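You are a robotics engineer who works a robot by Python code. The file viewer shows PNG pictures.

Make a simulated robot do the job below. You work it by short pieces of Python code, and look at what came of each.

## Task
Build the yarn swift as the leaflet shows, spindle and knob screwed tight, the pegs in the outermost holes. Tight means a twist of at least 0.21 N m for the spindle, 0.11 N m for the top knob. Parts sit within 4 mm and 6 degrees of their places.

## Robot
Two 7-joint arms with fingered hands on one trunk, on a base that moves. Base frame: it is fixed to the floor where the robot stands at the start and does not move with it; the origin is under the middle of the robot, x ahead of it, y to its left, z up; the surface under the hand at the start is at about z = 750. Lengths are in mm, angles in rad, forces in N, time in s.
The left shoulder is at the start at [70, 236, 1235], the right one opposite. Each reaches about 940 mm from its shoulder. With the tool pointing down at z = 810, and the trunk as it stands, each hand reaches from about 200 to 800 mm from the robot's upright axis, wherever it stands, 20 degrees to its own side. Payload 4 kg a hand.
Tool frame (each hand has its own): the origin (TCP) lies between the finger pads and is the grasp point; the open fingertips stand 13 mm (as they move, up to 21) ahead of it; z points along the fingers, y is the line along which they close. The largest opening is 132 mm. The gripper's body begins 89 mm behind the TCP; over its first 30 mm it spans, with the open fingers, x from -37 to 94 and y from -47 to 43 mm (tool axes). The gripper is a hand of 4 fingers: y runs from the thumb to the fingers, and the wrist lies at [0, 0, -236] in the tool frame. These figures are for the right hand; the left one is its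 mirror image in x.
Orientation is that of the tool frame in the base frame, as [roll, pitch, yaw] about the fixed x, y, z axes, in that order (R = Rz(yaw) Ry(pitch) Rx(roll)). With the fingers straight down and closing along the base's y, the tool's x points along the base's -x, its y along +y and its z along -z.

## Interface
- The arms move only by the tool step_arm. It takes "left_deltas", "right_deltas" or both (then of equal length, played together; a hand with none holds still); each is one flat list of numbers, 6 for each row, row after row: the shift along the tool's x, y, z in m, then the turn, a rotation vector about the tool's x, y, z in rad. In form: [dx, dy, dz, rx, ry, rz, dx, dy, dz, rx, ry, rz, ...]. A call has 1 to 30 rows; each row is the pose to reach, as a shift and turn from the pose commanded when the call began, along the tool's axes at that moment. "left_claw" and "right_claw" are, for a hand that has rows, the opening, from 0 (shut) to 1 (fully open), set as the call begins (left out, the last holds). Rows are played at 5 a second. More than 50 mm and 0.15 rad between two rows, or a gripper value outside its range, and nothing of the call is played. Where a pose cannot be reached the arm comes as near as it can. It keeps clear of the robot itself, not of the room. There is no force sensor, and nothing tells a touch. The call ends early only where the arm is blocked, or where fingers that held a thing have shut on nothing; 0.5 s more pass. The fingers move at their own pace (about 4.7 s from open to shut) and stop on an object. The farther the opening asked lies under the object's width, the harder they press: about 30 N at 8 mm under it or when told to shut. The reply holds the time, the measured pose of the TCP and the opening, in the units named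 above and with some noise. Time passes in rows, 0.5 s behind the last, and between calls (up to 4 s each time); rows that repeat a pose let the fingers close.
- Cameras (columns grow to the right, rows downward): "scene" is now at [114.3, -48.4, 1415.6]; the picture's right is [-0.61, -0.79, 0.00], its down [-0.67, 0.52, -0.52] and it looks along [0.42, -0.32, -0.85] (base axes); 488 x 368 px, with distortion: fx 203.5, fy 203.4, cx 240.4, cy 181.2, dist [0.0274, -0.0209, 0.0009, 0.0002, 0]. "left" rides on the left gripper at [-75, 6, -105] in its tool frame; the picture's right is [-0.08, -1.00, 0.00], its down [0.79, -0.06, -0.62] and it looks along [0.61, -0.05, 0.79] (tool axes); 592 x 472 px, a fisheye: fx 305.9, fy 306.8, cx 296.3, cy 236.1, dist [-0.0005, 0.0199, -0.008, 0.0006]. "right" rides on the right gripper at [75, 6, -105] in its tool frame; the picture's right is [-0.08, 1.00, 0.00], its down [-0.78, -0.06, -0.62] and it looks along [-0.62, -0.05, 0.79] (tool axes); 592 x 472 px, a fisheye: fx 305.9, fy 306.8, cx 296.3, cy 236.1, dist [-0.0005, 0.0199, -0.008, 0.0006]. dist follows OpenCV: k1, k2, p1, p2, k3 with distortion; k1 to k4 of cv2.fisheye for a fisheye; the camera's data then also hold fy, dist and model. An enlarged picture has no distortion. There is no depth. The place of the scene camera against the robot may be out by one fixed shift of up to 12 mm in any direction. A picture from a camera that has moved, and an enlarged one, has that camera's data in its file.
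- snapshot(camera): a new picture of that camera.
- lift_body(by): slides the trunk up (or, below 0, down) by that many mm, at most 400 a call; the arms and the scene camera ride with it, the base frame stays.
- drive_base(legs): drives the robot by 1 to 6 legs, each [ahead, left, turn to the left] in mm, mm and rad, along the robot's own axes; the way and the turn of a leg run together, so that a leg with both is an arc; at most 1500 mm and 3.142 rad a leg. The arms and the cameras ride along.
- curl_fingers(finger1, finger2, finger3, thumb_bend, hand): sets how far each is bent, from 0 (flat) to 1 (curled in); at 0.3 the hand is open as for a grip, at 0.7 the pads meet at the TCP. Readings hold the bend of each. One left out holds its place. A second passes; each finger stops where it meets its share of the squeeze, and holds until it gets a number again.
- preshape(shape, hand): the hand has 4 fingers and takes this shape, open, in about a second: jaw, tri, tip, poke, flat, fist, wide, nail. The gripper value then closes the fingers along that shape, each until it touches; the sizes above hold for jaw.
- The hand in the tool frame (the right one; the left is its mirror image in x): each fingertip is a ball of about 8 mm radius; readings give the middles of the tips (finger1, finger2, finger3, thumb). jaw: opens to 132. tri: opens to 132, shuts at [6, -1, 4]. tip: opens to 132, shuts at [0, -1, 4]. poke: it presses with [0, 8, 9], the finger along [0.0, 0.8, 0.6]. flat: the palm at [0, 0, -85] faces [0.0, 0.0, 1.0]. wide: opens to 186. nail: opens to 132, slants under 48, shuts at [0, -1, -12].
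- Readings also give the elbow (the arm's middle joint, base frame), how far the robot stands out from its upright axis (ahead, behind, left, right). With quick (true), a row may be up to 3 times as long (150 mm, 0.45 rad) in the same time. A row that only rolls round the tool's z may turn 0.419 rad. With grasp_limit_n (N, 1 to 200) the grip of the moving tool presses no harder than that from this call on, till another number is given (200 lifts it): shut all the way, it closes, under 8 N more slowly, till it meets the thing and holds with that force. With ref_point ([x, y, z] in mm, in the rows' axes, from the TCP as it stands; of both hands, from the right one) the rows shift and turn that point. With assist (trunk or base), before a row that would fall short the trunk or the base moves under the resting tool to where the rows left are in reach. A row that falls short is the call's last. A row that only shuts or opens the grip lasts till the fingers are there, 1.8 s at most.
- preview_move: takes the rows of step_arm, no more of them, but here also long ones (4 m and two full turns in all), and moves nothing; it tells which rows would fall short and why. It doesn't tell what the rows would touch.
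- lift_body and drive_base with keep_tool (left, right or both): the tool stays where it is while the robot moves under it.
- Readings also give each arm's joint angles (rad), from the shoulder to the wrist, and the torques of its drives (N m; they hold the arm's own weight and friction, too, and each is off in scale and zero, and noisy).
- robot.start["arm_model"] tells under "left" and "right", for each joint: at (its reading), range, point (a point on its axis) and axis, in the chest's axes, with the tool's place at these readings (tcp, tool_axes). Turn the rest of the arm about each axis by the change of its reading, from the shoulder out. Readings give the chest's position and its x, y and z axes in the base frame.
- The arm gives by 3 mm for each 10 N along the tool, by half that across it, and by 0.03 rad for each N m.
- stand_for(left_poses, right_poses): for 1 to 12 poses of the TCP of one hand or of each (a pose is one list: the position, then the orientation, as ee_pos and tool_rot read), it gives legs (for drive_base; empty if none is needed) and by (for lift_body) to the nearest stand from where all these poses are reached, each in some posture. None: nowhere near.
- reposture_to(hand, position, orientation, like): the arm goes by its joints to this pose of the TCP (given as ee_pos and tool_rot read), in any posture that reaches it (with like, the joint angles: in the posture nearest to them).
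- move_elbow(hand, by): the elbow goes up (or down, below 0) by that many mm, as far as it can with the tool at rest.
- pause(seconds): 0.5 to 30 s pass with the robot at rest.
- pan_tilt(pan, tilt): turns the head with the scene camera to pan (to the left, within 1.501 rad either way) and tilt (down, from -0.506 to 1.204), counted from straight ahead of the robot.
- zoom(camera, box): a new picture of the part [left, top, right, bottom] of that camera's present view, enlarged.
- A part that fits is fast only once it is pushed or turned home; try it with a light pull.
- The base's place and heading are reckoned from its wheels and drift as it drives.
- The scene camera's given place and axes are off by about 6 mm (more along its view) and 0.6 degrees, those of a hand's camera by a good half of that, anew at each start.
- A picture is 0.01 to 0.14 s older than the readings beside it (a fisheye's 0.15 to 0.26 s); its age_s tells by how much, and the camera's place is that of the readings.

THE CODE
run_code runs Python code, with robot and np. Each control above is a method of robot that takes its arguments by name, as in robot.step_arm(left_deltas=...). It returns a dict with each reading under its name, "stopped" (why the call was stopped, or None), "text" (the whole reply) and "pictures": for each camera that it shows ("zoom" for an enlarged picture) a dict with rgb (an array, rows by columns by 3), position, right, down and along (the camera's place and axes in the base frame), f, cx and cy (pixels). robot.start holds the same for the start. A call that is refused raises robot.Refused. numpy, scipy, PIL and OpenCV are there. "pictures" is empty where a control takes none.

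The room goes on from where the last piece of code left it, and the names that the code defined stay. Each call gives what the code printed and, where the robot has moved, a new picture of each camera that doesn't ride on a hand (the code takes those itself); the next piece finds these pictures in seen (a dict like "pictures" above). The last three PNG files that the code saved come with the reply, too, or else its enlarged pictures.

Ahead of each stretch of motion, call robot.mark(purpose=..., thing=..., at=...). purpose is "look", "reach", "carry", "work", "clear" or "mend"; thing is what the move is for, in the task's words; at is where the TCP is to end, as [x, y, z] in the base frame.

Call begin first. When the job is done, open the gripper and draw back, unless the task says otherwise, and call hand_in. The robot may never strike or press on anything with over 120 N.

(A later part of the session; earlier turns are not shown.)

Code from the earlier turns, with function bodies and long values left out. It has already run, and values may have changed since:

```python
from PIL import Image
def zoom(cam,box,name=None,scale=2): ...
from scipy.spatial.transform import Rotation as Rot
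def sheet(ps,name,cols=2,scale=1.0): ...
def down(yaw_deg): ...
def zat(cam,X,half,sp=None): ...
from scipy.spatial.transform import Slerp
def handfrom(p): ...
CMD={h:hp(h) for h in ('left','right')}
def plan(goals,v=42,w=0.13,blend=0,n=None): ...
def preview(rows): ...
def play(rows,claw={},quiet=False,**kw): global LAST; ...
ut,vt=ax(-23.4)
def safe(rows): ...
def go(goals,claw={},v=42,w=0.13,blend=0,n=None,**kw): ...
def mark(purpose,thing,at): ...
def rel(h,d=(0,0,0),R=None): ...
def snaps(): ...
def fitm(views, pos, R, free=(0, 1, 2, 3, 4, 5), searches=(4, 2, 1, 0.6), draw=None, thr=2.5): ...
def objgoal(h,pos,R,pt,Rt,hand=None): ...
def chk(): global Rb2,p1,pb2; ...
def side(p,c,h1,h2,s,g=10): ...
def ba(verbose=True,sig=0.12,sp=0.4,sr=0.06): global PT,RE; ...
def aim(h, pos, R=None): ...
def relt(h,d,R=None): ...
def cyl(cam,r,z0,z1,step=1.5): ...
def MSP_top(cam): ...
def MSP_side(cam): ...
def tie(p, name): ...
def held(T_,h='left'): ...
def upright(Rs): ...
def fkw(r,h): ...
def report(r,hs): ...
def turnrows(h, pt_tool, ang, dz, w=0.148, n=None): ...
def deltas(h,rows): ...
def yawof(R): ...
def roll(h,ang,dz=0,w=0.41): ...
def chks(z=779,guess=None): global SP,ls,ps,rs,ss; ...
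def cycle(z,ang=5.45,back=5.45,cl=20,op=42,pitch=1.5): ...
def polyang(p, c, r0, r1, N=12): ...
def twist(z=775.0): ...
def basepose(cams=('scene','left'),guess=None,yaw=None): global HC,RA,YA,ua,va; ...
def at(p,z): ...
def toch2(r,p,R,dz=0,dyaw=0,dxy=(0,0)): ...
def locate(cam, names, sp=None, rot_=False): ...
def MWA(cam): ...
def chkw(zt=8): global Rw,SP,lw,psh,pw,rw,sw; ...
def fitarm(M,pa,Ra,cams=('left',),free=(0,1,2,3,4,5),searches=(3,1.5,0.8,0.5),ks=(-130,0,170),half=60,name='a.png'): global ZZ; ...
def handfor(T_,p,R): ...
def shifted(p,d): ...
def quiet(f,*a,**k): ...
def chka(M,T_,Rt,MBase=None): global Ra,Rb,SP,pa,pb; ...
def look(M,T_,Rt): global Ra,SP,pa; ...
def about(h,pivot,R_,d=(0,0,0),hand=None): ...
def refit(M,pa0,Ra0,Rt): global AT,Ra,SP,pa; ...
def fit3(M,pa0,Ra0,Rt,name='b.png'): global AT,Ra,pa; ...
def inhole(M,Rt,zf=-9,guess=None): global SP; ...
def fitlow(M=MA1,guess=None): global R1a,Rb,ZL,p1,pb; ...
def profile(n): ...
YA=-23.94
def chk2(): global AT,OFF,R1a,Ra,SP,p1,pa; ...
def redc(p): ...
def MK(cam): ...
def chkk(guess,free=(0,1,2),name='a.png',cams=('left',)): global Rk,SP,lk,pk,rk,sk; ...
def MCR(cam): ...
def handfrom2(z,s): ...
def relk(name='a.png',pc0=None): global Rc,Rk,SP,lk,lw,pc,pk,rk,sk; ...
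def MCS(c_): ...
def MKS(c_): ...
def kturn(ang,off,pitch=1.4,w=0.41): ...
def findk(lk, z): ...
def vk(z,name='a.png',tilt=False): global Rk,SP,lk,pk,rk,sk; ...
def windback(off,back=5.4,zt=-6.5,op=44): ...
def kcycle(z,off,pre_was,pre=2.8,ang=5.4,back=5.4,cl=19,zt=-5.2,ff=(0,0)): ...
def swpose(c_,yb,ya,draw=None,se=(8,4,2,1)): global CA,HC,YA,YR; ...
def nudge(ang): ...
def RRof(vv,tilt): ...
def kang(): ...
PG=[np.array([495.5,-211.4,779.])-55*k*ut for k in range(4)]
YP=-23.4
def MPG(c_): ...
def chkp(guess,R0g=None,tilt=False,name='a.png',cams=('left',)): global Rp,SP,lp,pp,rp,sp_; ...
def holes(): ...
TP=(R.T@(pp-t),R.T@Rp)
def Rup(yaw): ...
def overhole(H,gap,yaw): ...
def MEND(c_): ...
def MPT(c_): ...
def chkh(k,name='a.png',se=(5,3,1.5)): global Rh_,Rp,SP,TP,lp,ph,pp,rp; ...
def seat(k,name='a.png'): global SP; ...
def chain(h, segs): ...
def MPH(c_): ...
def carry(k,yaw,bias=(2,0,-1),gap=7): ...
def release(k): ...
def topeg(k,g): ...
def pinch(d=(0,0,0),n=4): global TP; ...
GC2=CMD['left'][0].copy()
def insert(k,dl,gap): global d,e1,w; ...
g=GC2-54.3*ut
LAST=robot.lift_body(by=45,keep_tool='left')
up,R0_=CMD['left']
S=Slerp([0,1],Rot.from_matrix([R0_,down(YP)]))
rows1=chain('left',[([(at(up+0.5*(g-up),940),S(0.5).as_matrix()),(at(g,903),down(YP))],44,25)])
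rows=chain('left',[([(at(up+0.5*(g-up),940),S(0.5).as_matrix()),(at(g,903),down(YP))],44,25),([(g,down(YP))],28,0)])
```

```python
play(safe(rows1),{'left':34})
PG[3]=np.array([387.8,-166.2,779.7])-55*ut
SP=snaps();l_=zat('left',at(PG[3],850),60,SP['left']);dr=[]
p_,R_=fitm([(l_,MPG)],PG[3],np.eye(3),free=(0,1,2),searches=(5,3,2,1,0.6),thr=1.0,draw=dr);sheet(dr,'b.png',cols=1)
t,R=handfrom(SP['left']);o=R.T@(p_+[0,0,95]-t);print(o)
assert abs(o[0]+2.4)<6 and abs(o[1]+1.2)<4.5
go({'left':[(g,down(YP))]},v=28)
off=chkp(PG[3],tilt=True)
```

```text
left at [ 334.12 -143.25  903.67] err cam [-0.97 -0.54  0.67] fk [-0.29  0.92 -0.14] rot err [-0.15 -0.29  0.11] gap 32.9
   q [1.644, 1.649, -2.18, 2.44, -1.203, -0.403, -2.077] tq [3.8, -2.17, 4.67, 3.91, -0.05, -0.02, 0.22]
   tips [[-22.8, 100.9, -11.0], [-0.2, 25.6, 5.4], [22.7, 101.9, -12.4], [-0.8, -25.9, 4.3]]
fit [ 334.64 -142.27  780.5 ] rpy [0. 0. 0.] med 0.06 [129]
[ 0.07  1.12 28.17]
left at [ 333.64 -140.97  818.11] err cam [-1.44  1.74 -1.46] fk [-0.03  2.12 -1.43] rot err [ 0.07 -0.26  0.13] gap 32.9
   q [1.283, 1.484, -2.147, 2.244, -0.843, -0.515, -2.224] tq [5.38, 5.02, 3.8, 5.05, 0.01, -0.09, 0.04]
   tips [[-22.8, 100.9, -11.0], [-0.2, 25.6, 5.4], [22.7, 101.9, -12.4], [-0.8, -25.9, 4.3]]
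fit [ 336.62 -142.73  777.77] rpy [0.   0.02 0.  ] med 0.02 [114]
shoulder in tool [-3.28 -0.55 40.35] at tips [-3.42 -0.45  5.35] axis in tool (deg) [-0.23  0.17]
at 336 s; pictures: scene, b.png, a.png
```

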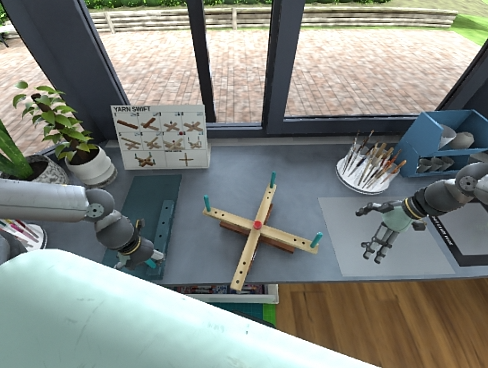

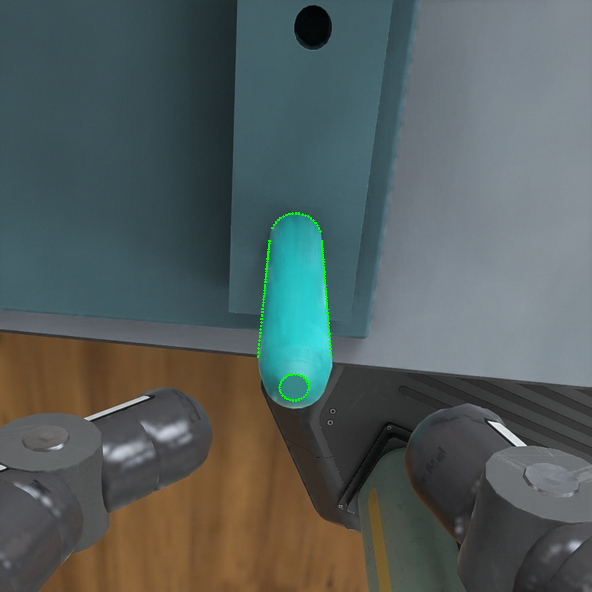

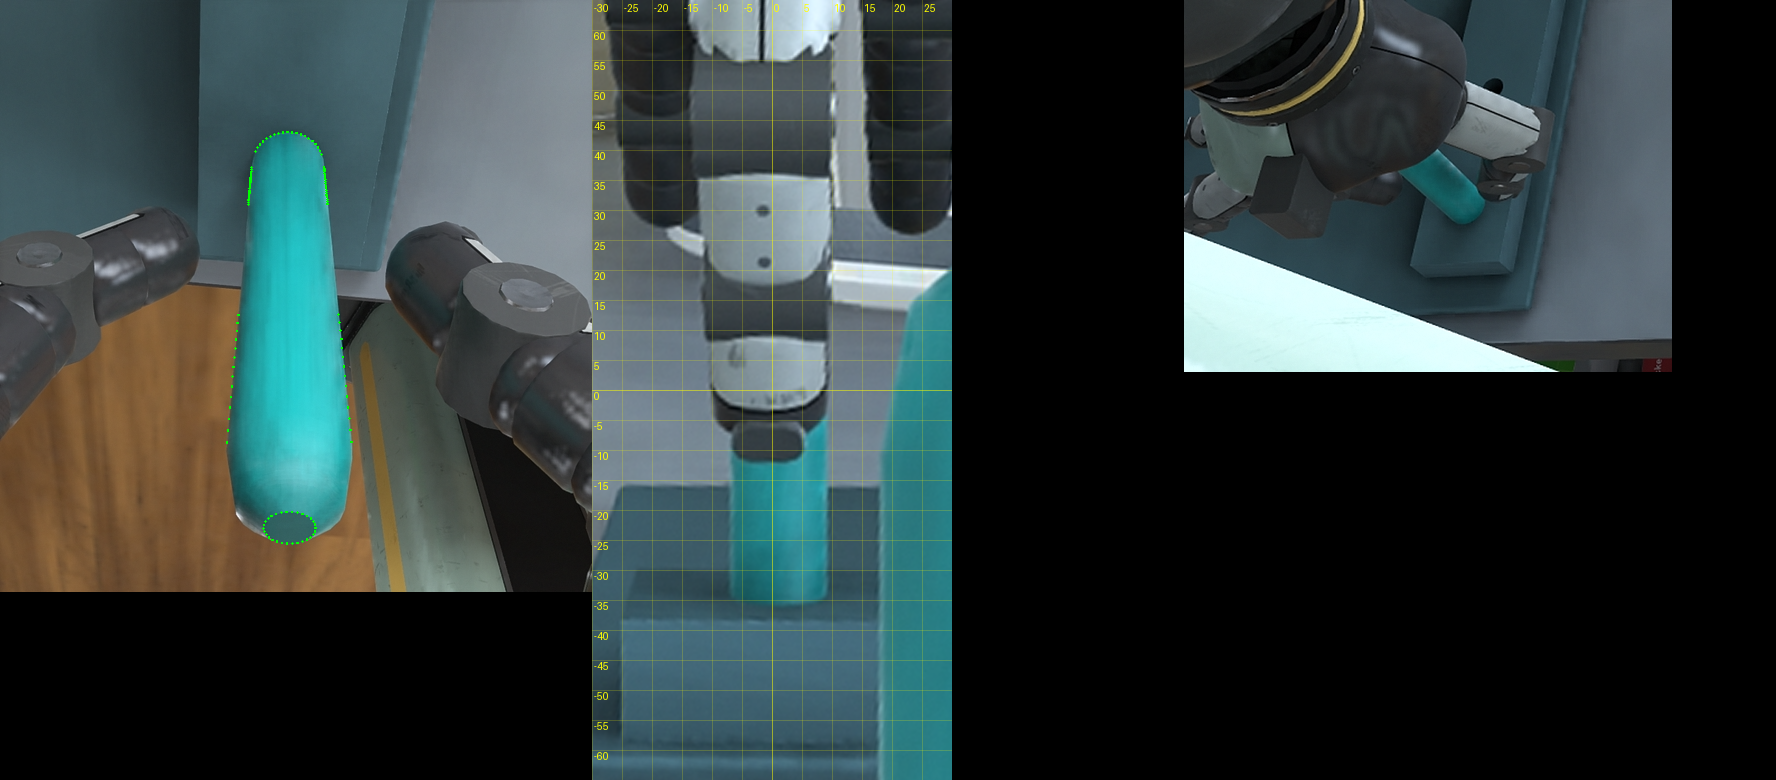

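```python
off=pinch([-0.5,0.6,0])
swpose(CA,YA,YR);HO=holes()
```

```text
left at [ 335.4  -143.19  818.74] err cam [-0.38 -0.84 -0.83] fk [ 0.12  1.14 -1.23] rot err [-0.02 -0.28  0.1 ] gap 14.4
   q [1.285, 1.484, -2.147, 2.243, -0.843, -0.513, -2.224] tq [6.12, 5.48, 3.88, 5.53, -0.01, 0.04, 0.11]
   tips [[-22.5, 81.3, 2.4], [0.8, 11.2, 4.8], [23.1, 86.5, -0.3], [-0.4, -16.2, 2.9]]
fit [ 337.71 -145.87  780.37] rpy [ 1.55 -0.38  0.04] med 0.02 [114]
shoulder in tool [-3.01 -1.6  38.38] at tips [-3.33 -2.51  3.39] axis in tool (deg) [-0.53 -1.49]
base [ 291.23 -524.84  774.5 ] yaw -48.05 arms [ 291.52 -525.03  818.7 ] yaw -47.09
at 339 s; pictures: scene, a.png
```

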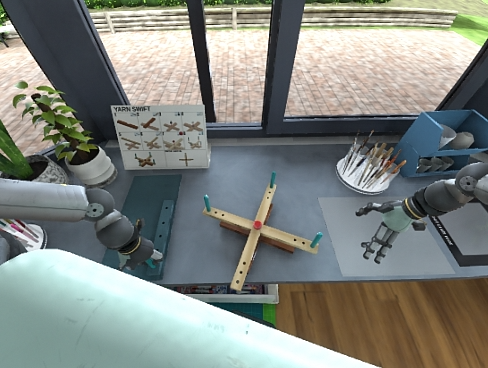

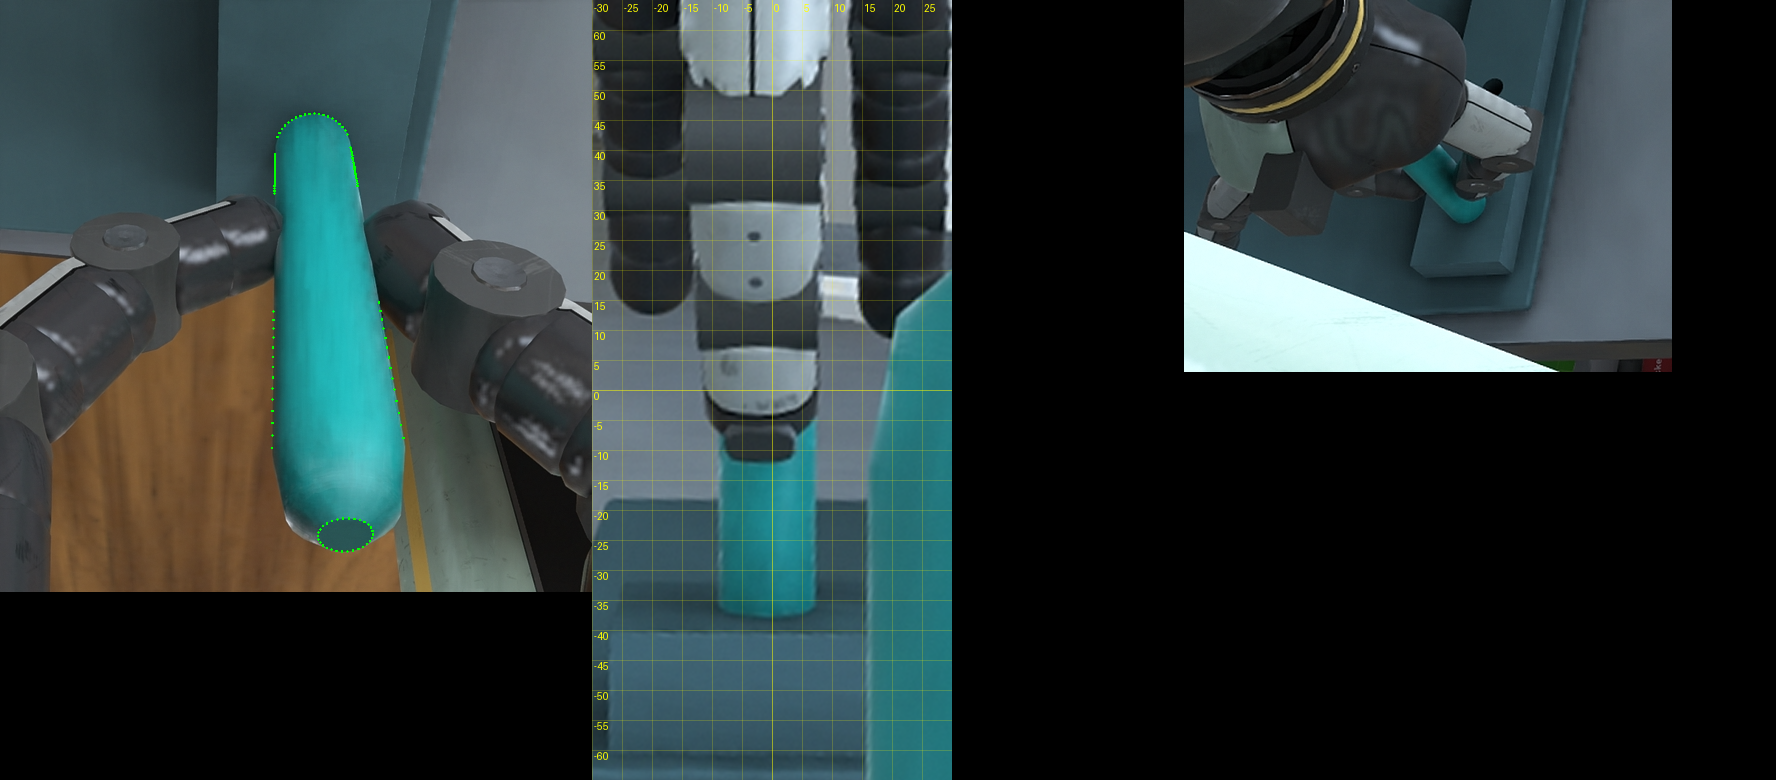

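```python
TP=(TP[0],Rot.from_rotvec([np.radians(1.5),0,0]).as_matrix()@TP[1]);print(np.degrees(TP[1][:2,2]))
k=3;mark('carry','peg 4',HO[k]+[0,0,39])
p0,R0_=CMD['left'];p1,R1=overhole(HO[k],7.5,-15);p1=p1-np.array([1.5,0,-0.5])
r0=[(p0+[0,0,z],R0_) for z in (5,14,26)]
keep=CMD['left'];CMD['left']=r0[-1];S=Slerp([0,1],Rot.from_matrix([R0_,R1]))
try: r1=plan({'left':[(p0+[0,0,42],R0_),(np.array([333,-215,880.]),S(0.25).as_matrix()),(np.array([283,-305,895.]),S(0.55).as_matrix()),(np.array([205,-360,897.]),S(0.85).as_matrix()),(p1,R1)]},v=40,blend=25)['left']
finally: CMD['left']=keep
for p,R in r1: print(p)
play(safe({'left':r0+r1+[r1[-1]]}))
d,e1,w=chkh(3)
```

```text
[-0.53  0.01]
[ 335.68 -144.92  857.59]
[ 334.72 -170.15  868.62]
[ 332.18 -205.92  877.5 ]
[ 319.27 -239.72  884.12]
[ 301.5  -271.71  889.45]
[ 281.57 -302.38  894.13]
[ 253.29 -325.95  895.76]
[ 223.06 -347.23  896.51]
[ 190.54 -364.01  892.48]
[ 165.01 -371.95  885.18]
[ 153.08 -375.52  881.66]
[ 151.03 -376.13  881.05]
left at [ 151.81 -377.93  880.4 ] err cam [ 0.78 -1.8  -0.65] fk [ 1.67 -0.71 -1.78] rot err [-0.21 -0.2   0.18] gap 13.0
   q [1.482, 0.298, -2.073, 2.323, -1.229, -0.428, -0.668] tq [15.97, 0.56, 4.65, 4.4, -0.05, -0.05, 0.1]
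   tips [[-23.9, 84.3, 0.7], [0.0, 13.1, 4.8], [23.3, 83.8, 1.2], [0.6, -16.9, 2.7]]
fit [ 154.72 -380.77  841.17] rpy [ 0.67 -0.61  8.5 ] med 0.02 [114]
fit [ 154.51 -380.72  821.18] rpy [  0.     0.   133.17] med 0.03 [125]
shoulder in tool [-3.   -1.9  39.29] axis in tool [-0.49 -1.  ] world tilt [-0.5  -0.76]
LEFT tip-hole [0.35 0.17 3.99]  across right view 0.30 along 0.24
at 342 s; pictures: scene, a.png
```

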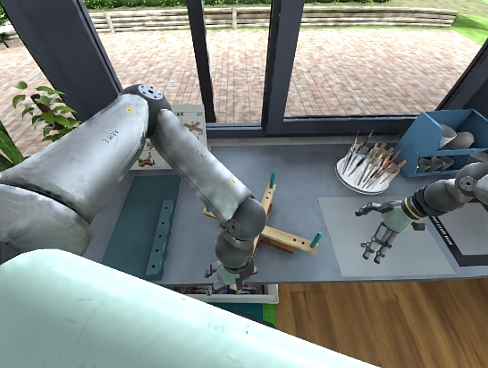

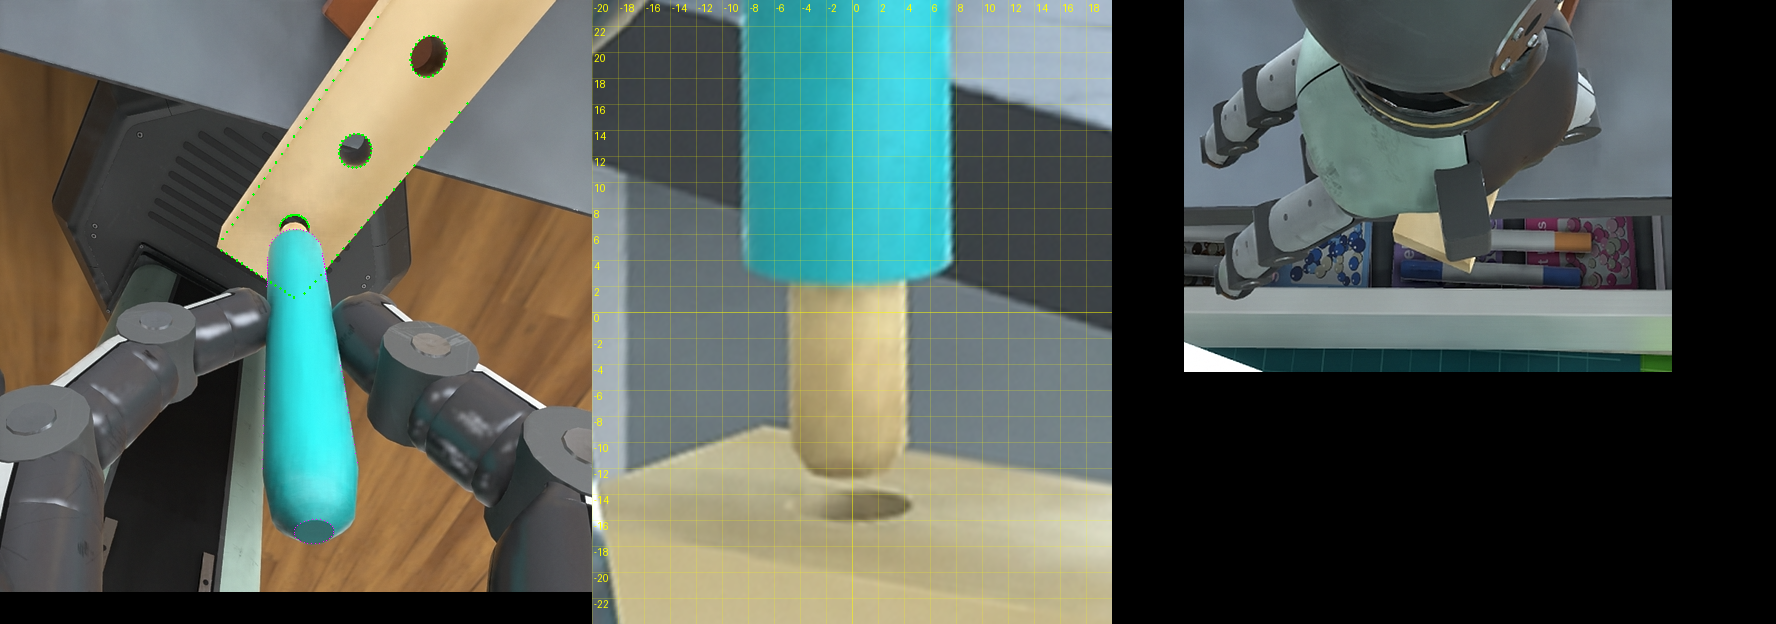

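```python
def insert(k,dl,gap):
    global d,e1,w
    z0=TP[0][2]
    play(safe({'left':[rel('left',dl-[0,0,z]) for z in (0.5*gap,gap+0.7,gap+3.2,gap+5.2)]}))
    HO[k]=ph.copy();d,e1,w=chkh(k,'b.png')
    assert d[2]<-1.9 and abs(TP[0][2]-z0)<1.5 and np.hypot(*np.degrees(Rp[:2,2]))<3 and np.hypot(*d[:2])<1.1,'not in'
    mark('work','peg %d (press home)'%(k+1),CMD['left'][0]-[0,0,13.3])
    play(safe({'left':[rel('left',[0,0,-z]) for z in (3,7.5,11.5,13.3)]}))
    seat(k)
insert(3,-0.2*w,3.0)
```

```text
left at [ 151.54 -376.69  872.05] err cam [ 0.56 -0.37 -0.8 ] fk [ 0.84  0.3  -0.13] rot err [-0.13 -0.17  0.27] gap 13.1
   q [1.466, 0.297, -2.082, 2.309, -1.222, -0.442, -0.681] tq [15.64, 0.3, 5.17, 4.37, 0.04, -0.04, 0.08]
   tips [[-22.5, 87.9, -0.8], [0.0, 13.1, 4.8], [23.1, 88.3, -0.9], [0.6, -16.9, 2.7]]
fit [ 154.56 -379.64  832.7 ] rpy [ 0.03 -0.5   8.6 ] med 0.02 [113]
fit [ 154.92 -379.42  817.31] rpy [  0.     0.   133.35] med 0.03 [125]
shoulder in tool [-3.16 -2.04 39.4 ] axis in tool [-0.29 -0.29] world tilt [-0.49 -0.1 ]
LEFT tip-hole [-0.22 -0.19 -0.61]  across right view -0.17 along -0.23
Traceback (most recent call last):
  File "code187", line 11, in <module>
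    insert(3,-0.2*w,3.0)
    ~~~~~~^^^^^^^^^^^^^^
  File "code187", line 7, in insert
    assert d[2]<-1.9 and abs(TP[0][2]-z0)<1.5 and np.hypot(*np.degrees(Rp[:2,2]))<3 and np.hypot(*d[:2])<1.1,'not in'
           ^^^^^^^^^^^^^^^^^^^^^^^^^^^^^^^^^^^^^^^^^^^^^^^^^^^^^^^^^^^^^^^^^^^^^^^^^^^^^^^^^^^^^^^^^^^^^^^^^
AssertionError: not in
at 344 s; pictures: scene, b.png
```

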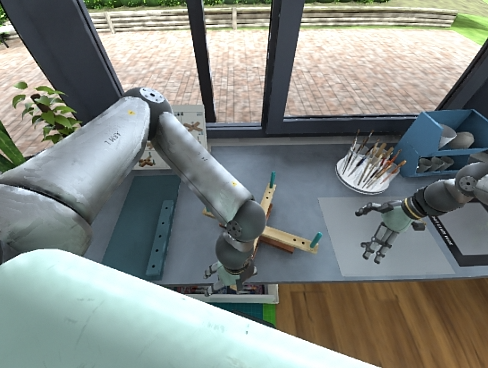

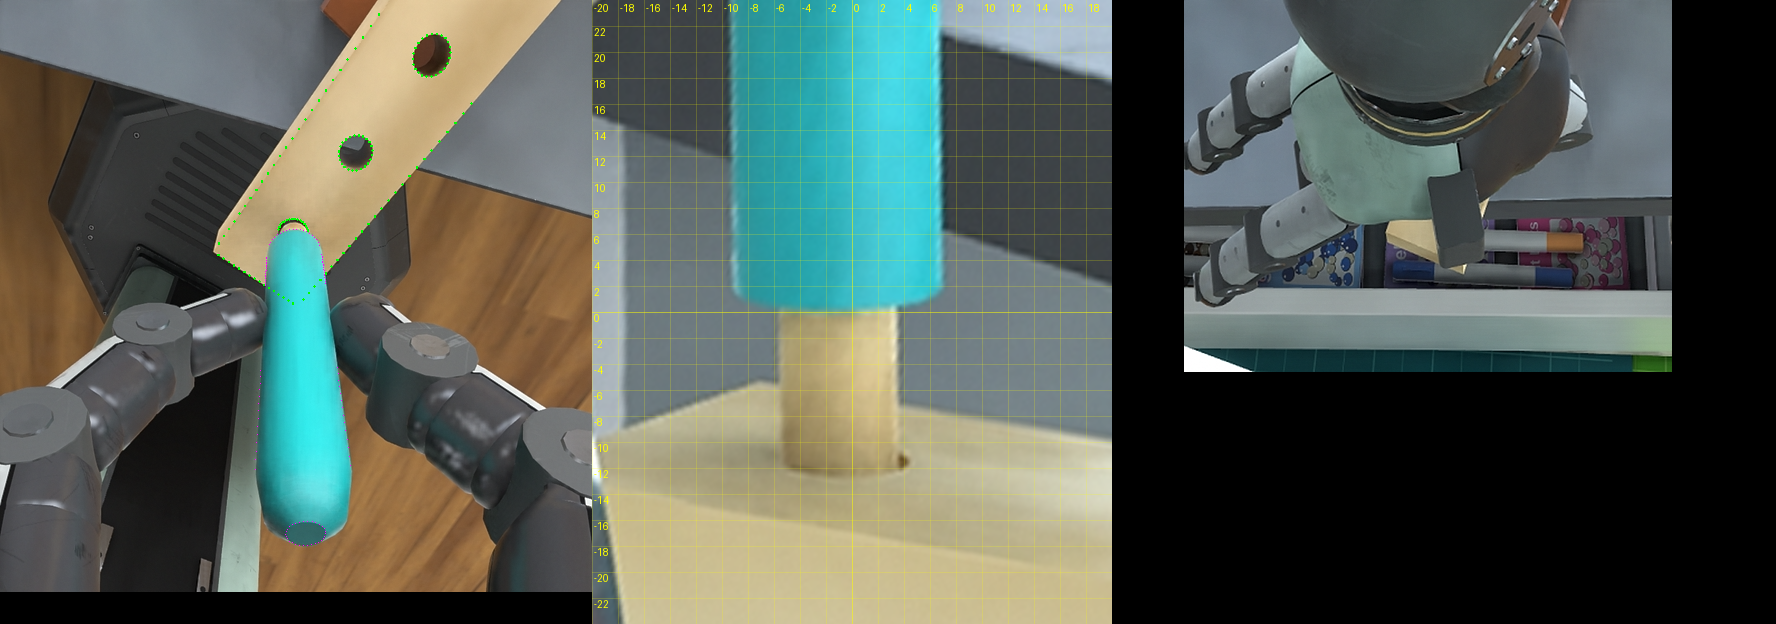

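```python
mark('work','peg 4 (press home)',CMD['left'][0]-[0,0,14.3])
play(safe({'left':[rel('left',0.2*e1+[0,0,-z]) for z in (3,7.5,12,14.3)]}))
seat(3)
```

```text
left at [ 152.34 -376.9   856.45] err cam [ 1.16 -0.54 -2.1 ] fk [ 0.13  0.62 -0.83] rot err [-0.11 -0.18  0.29] gap 13.1
   q [1.433, 0.298, -2.103, 2.274, -1.199, -0.473, -0.719] tq [15.92, -1.05, 4.68, 4.65, 0.01, 0.05, 0.13]
   tips [[-22.5, 87.9, -0.8], [0.0, 13.1, 4.8], [23.1, 88.3, -0.9], [0.6, -16.9, 2.7]]
at 345 s; pictures: scene, a.png
```

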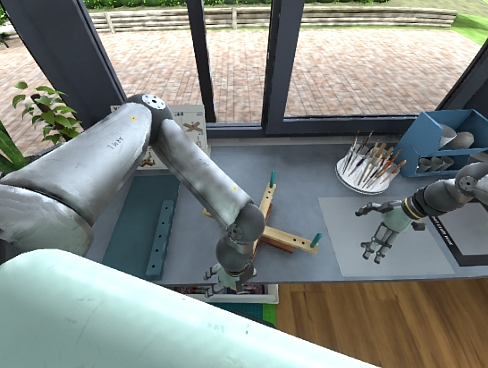

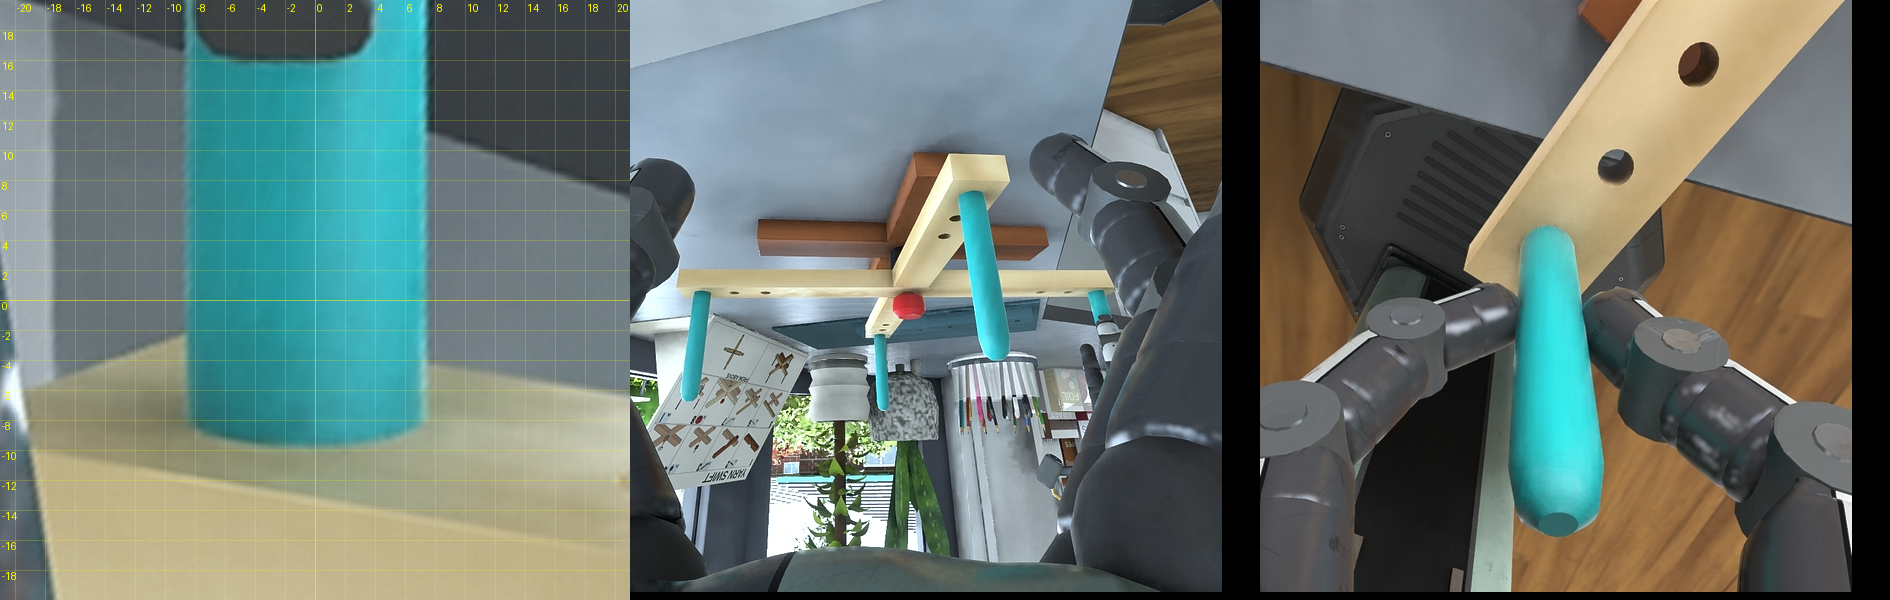

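```python
release(3)
p0,R0_=CMD['left'];end=np.array([440,-170,960.])
mark('clear','yarn swift',end)
rows=chain('left',[([(at(p0,943),R0_)],34,0),([(np.array([300,-335,950.]),R0_),(end,R0_)],44,60)])
play(safe(rows))
dr=[];swpose(CA,YA,YR,dr);HO=holes()
SP=snaps()
sheet([zat('scene',at(CA,830),330,SP['scene'])],'c.png',cols=1,scale=2.6)
sheet([side(zat('right',H+[0,0,40],70,SP['right']),H+[0,0,42],28,66,7,4) for H in HO],'a.png',cols=4)
```

```text
36.5
left at [ 438.61 -170.17  959.75] err cam [-1.39 -0.17 -0.25] fk [-1.67  0.83  0.21] rot err [-0.18 -0.09  0.17] gap 36.6
   q [1.89, 1.567, -2.112, 2.21, -1.382, -0.134, -2.014] tq [7.84, -6.02, 6.51, 1.86, -0.06, -0.09, 0.12]
   tips [[-23.0, 102.3, -11.3], [0.4, 26.7, 4.4], [23.1, 101.5, -10.6], [0.1, -29.4, 3.7]]
base [ 291.04 -525.07  774.5 ] yaw -48.01 arms [ 291.55 -525.03  818.7 ] yaw -46.98
at 350 s; pictures: scene, b.png, c.png, a.png
```

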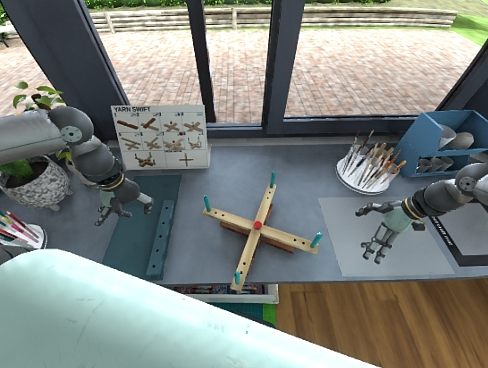

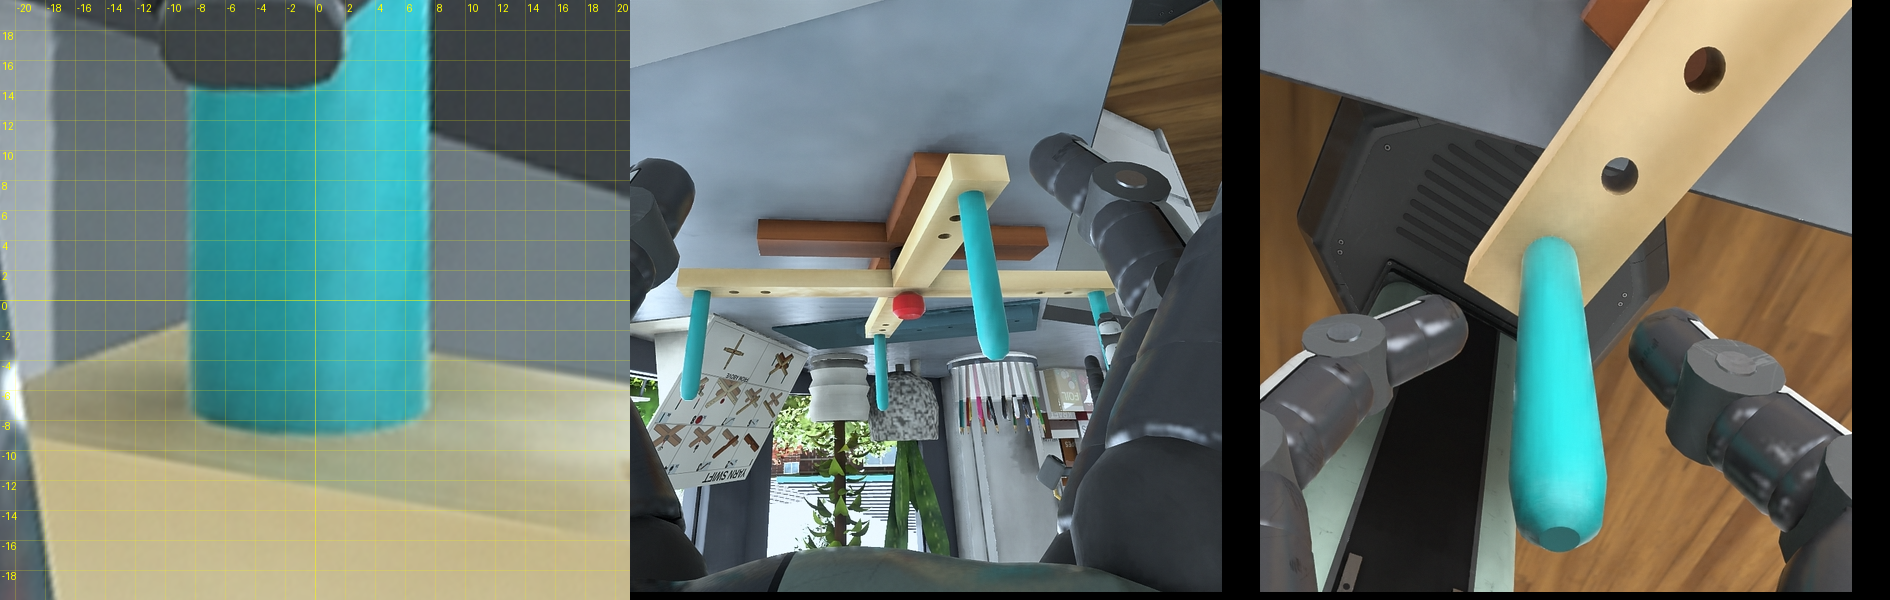

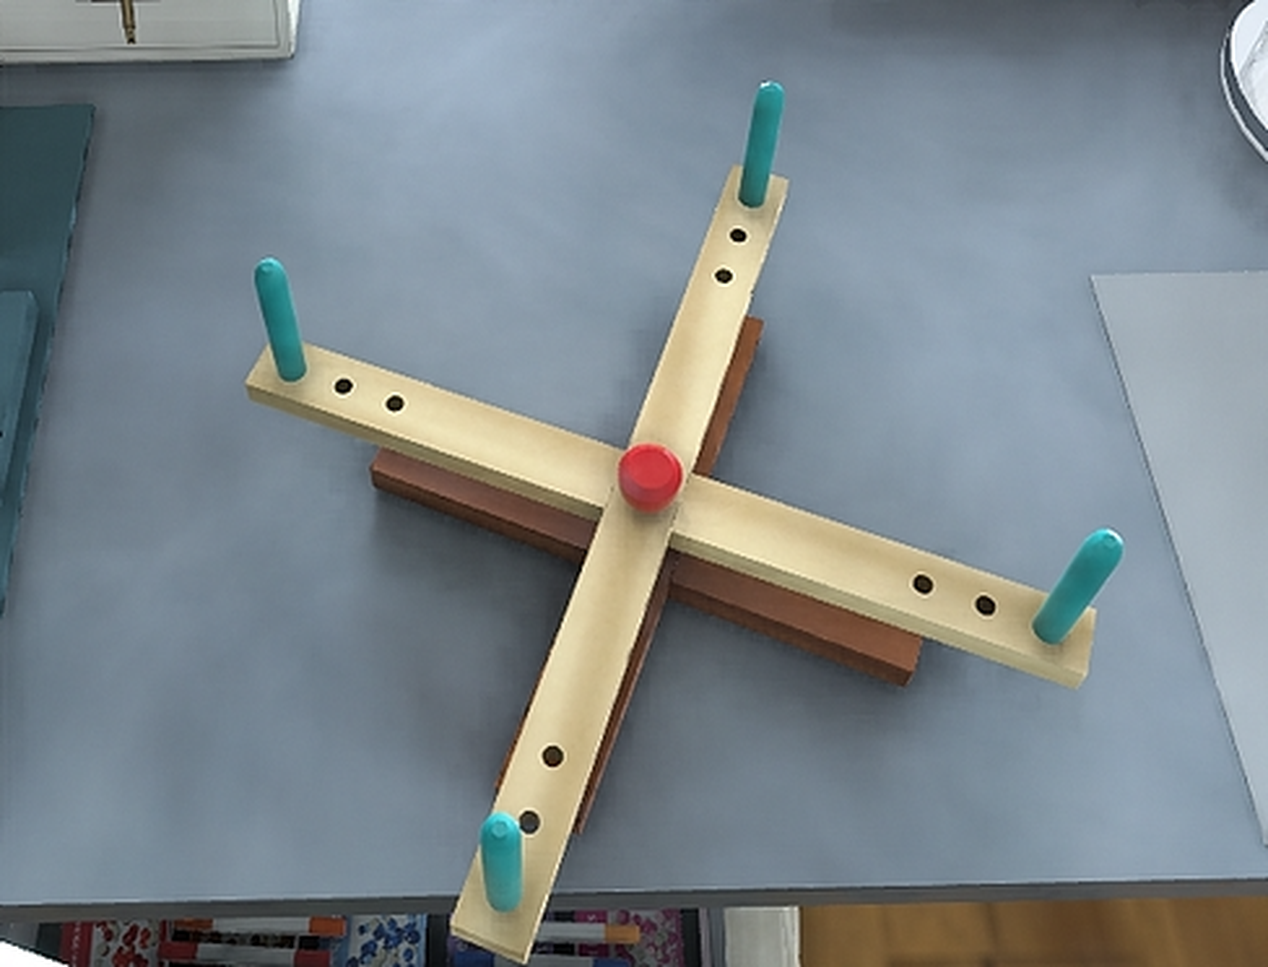

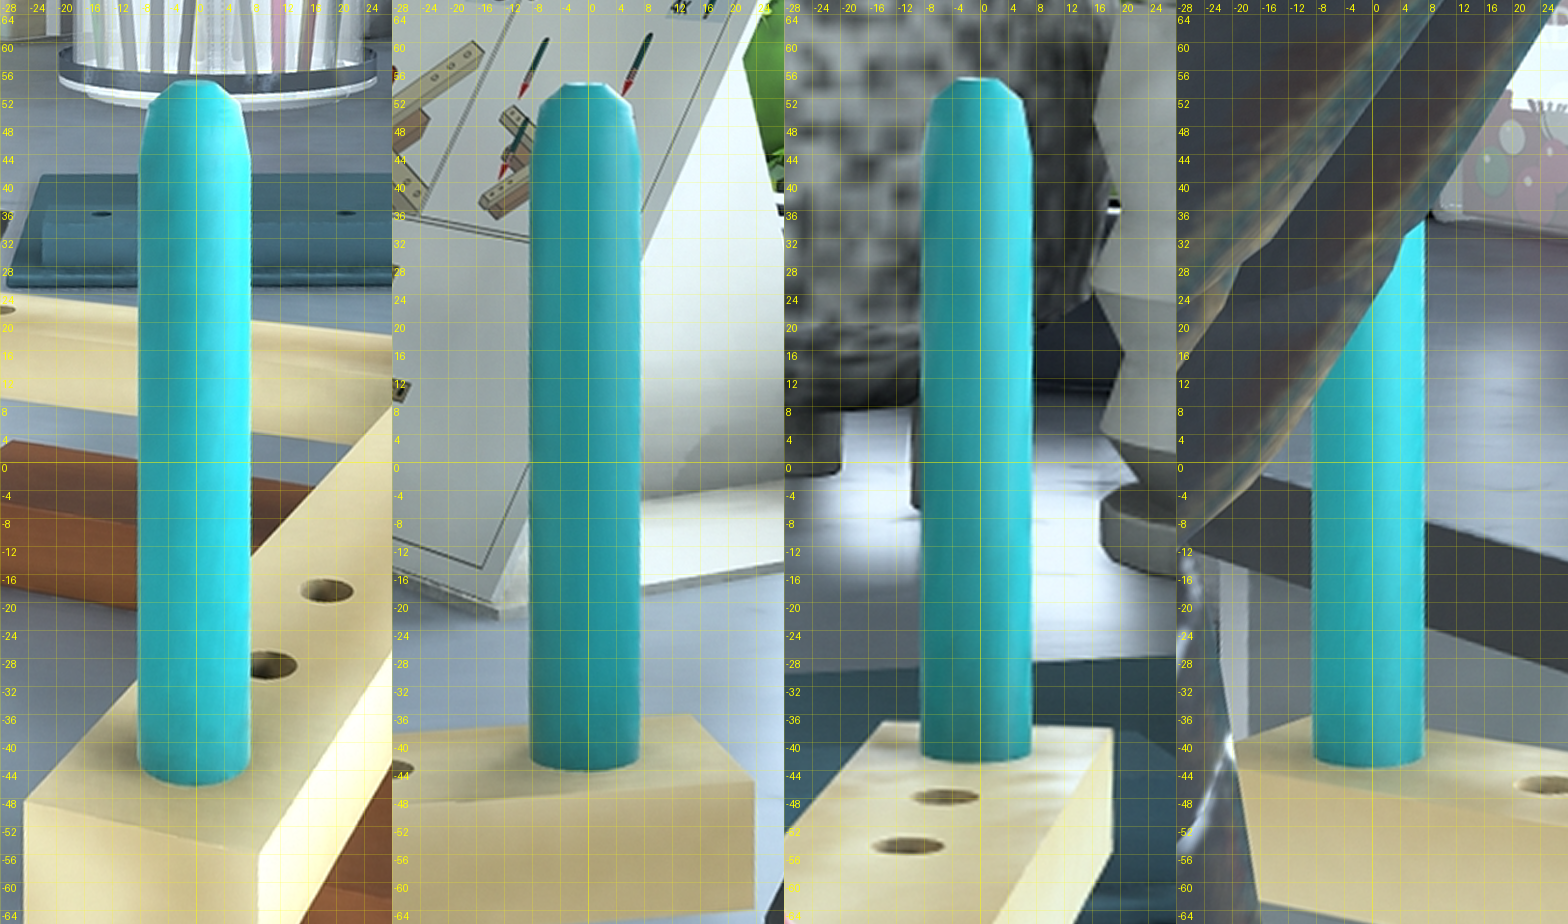

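```python
a=zoom('scene',[105,98,215,178]);b=zat('right',at(CA,800),70,SP['right'])
sheet([a],'a.png',cols=1,scale=2.6);sheet([b.copy() if False else Image.fromarray(np.asarray(b['rgb'])).rotate(180),SP['scene']],'b.png',scale=1.5)
```

```text
at 350 s; pictures: a.png, b.png
```

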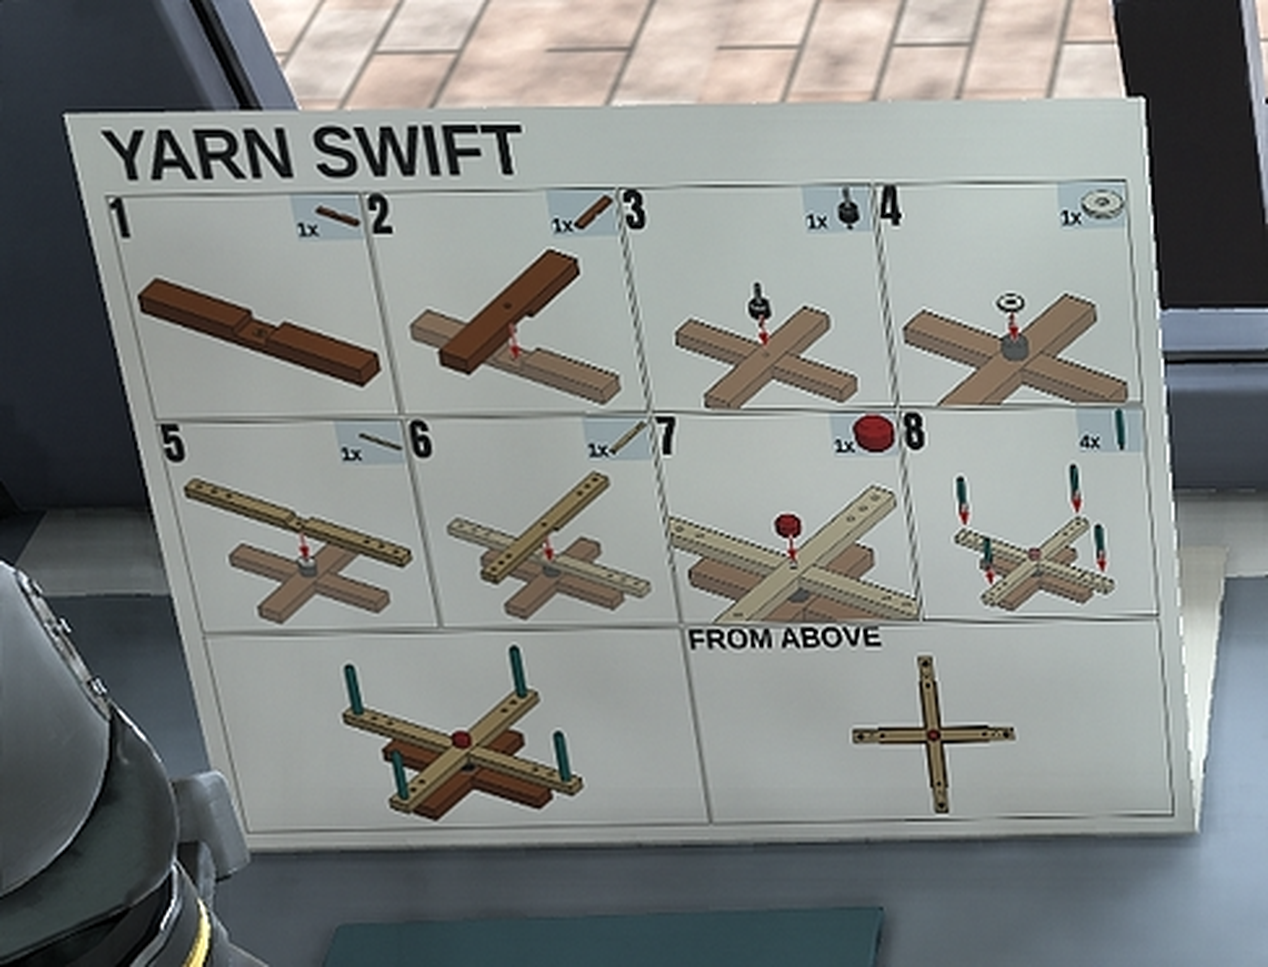

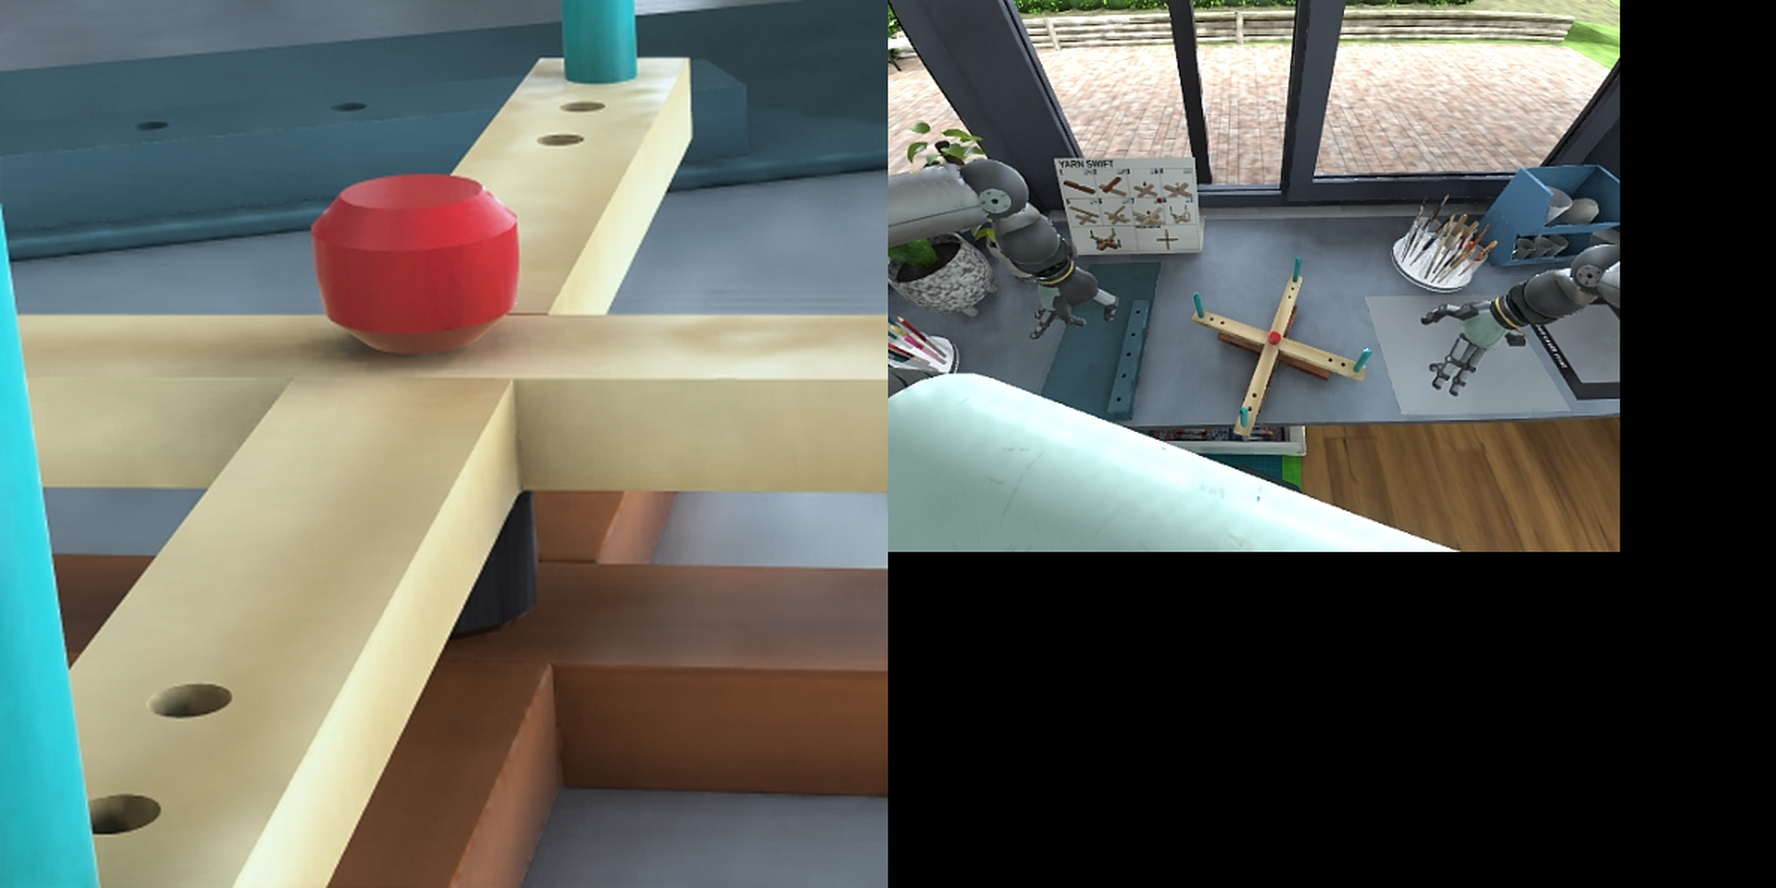

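Request:
hand_in()

```text
Handed in.
```

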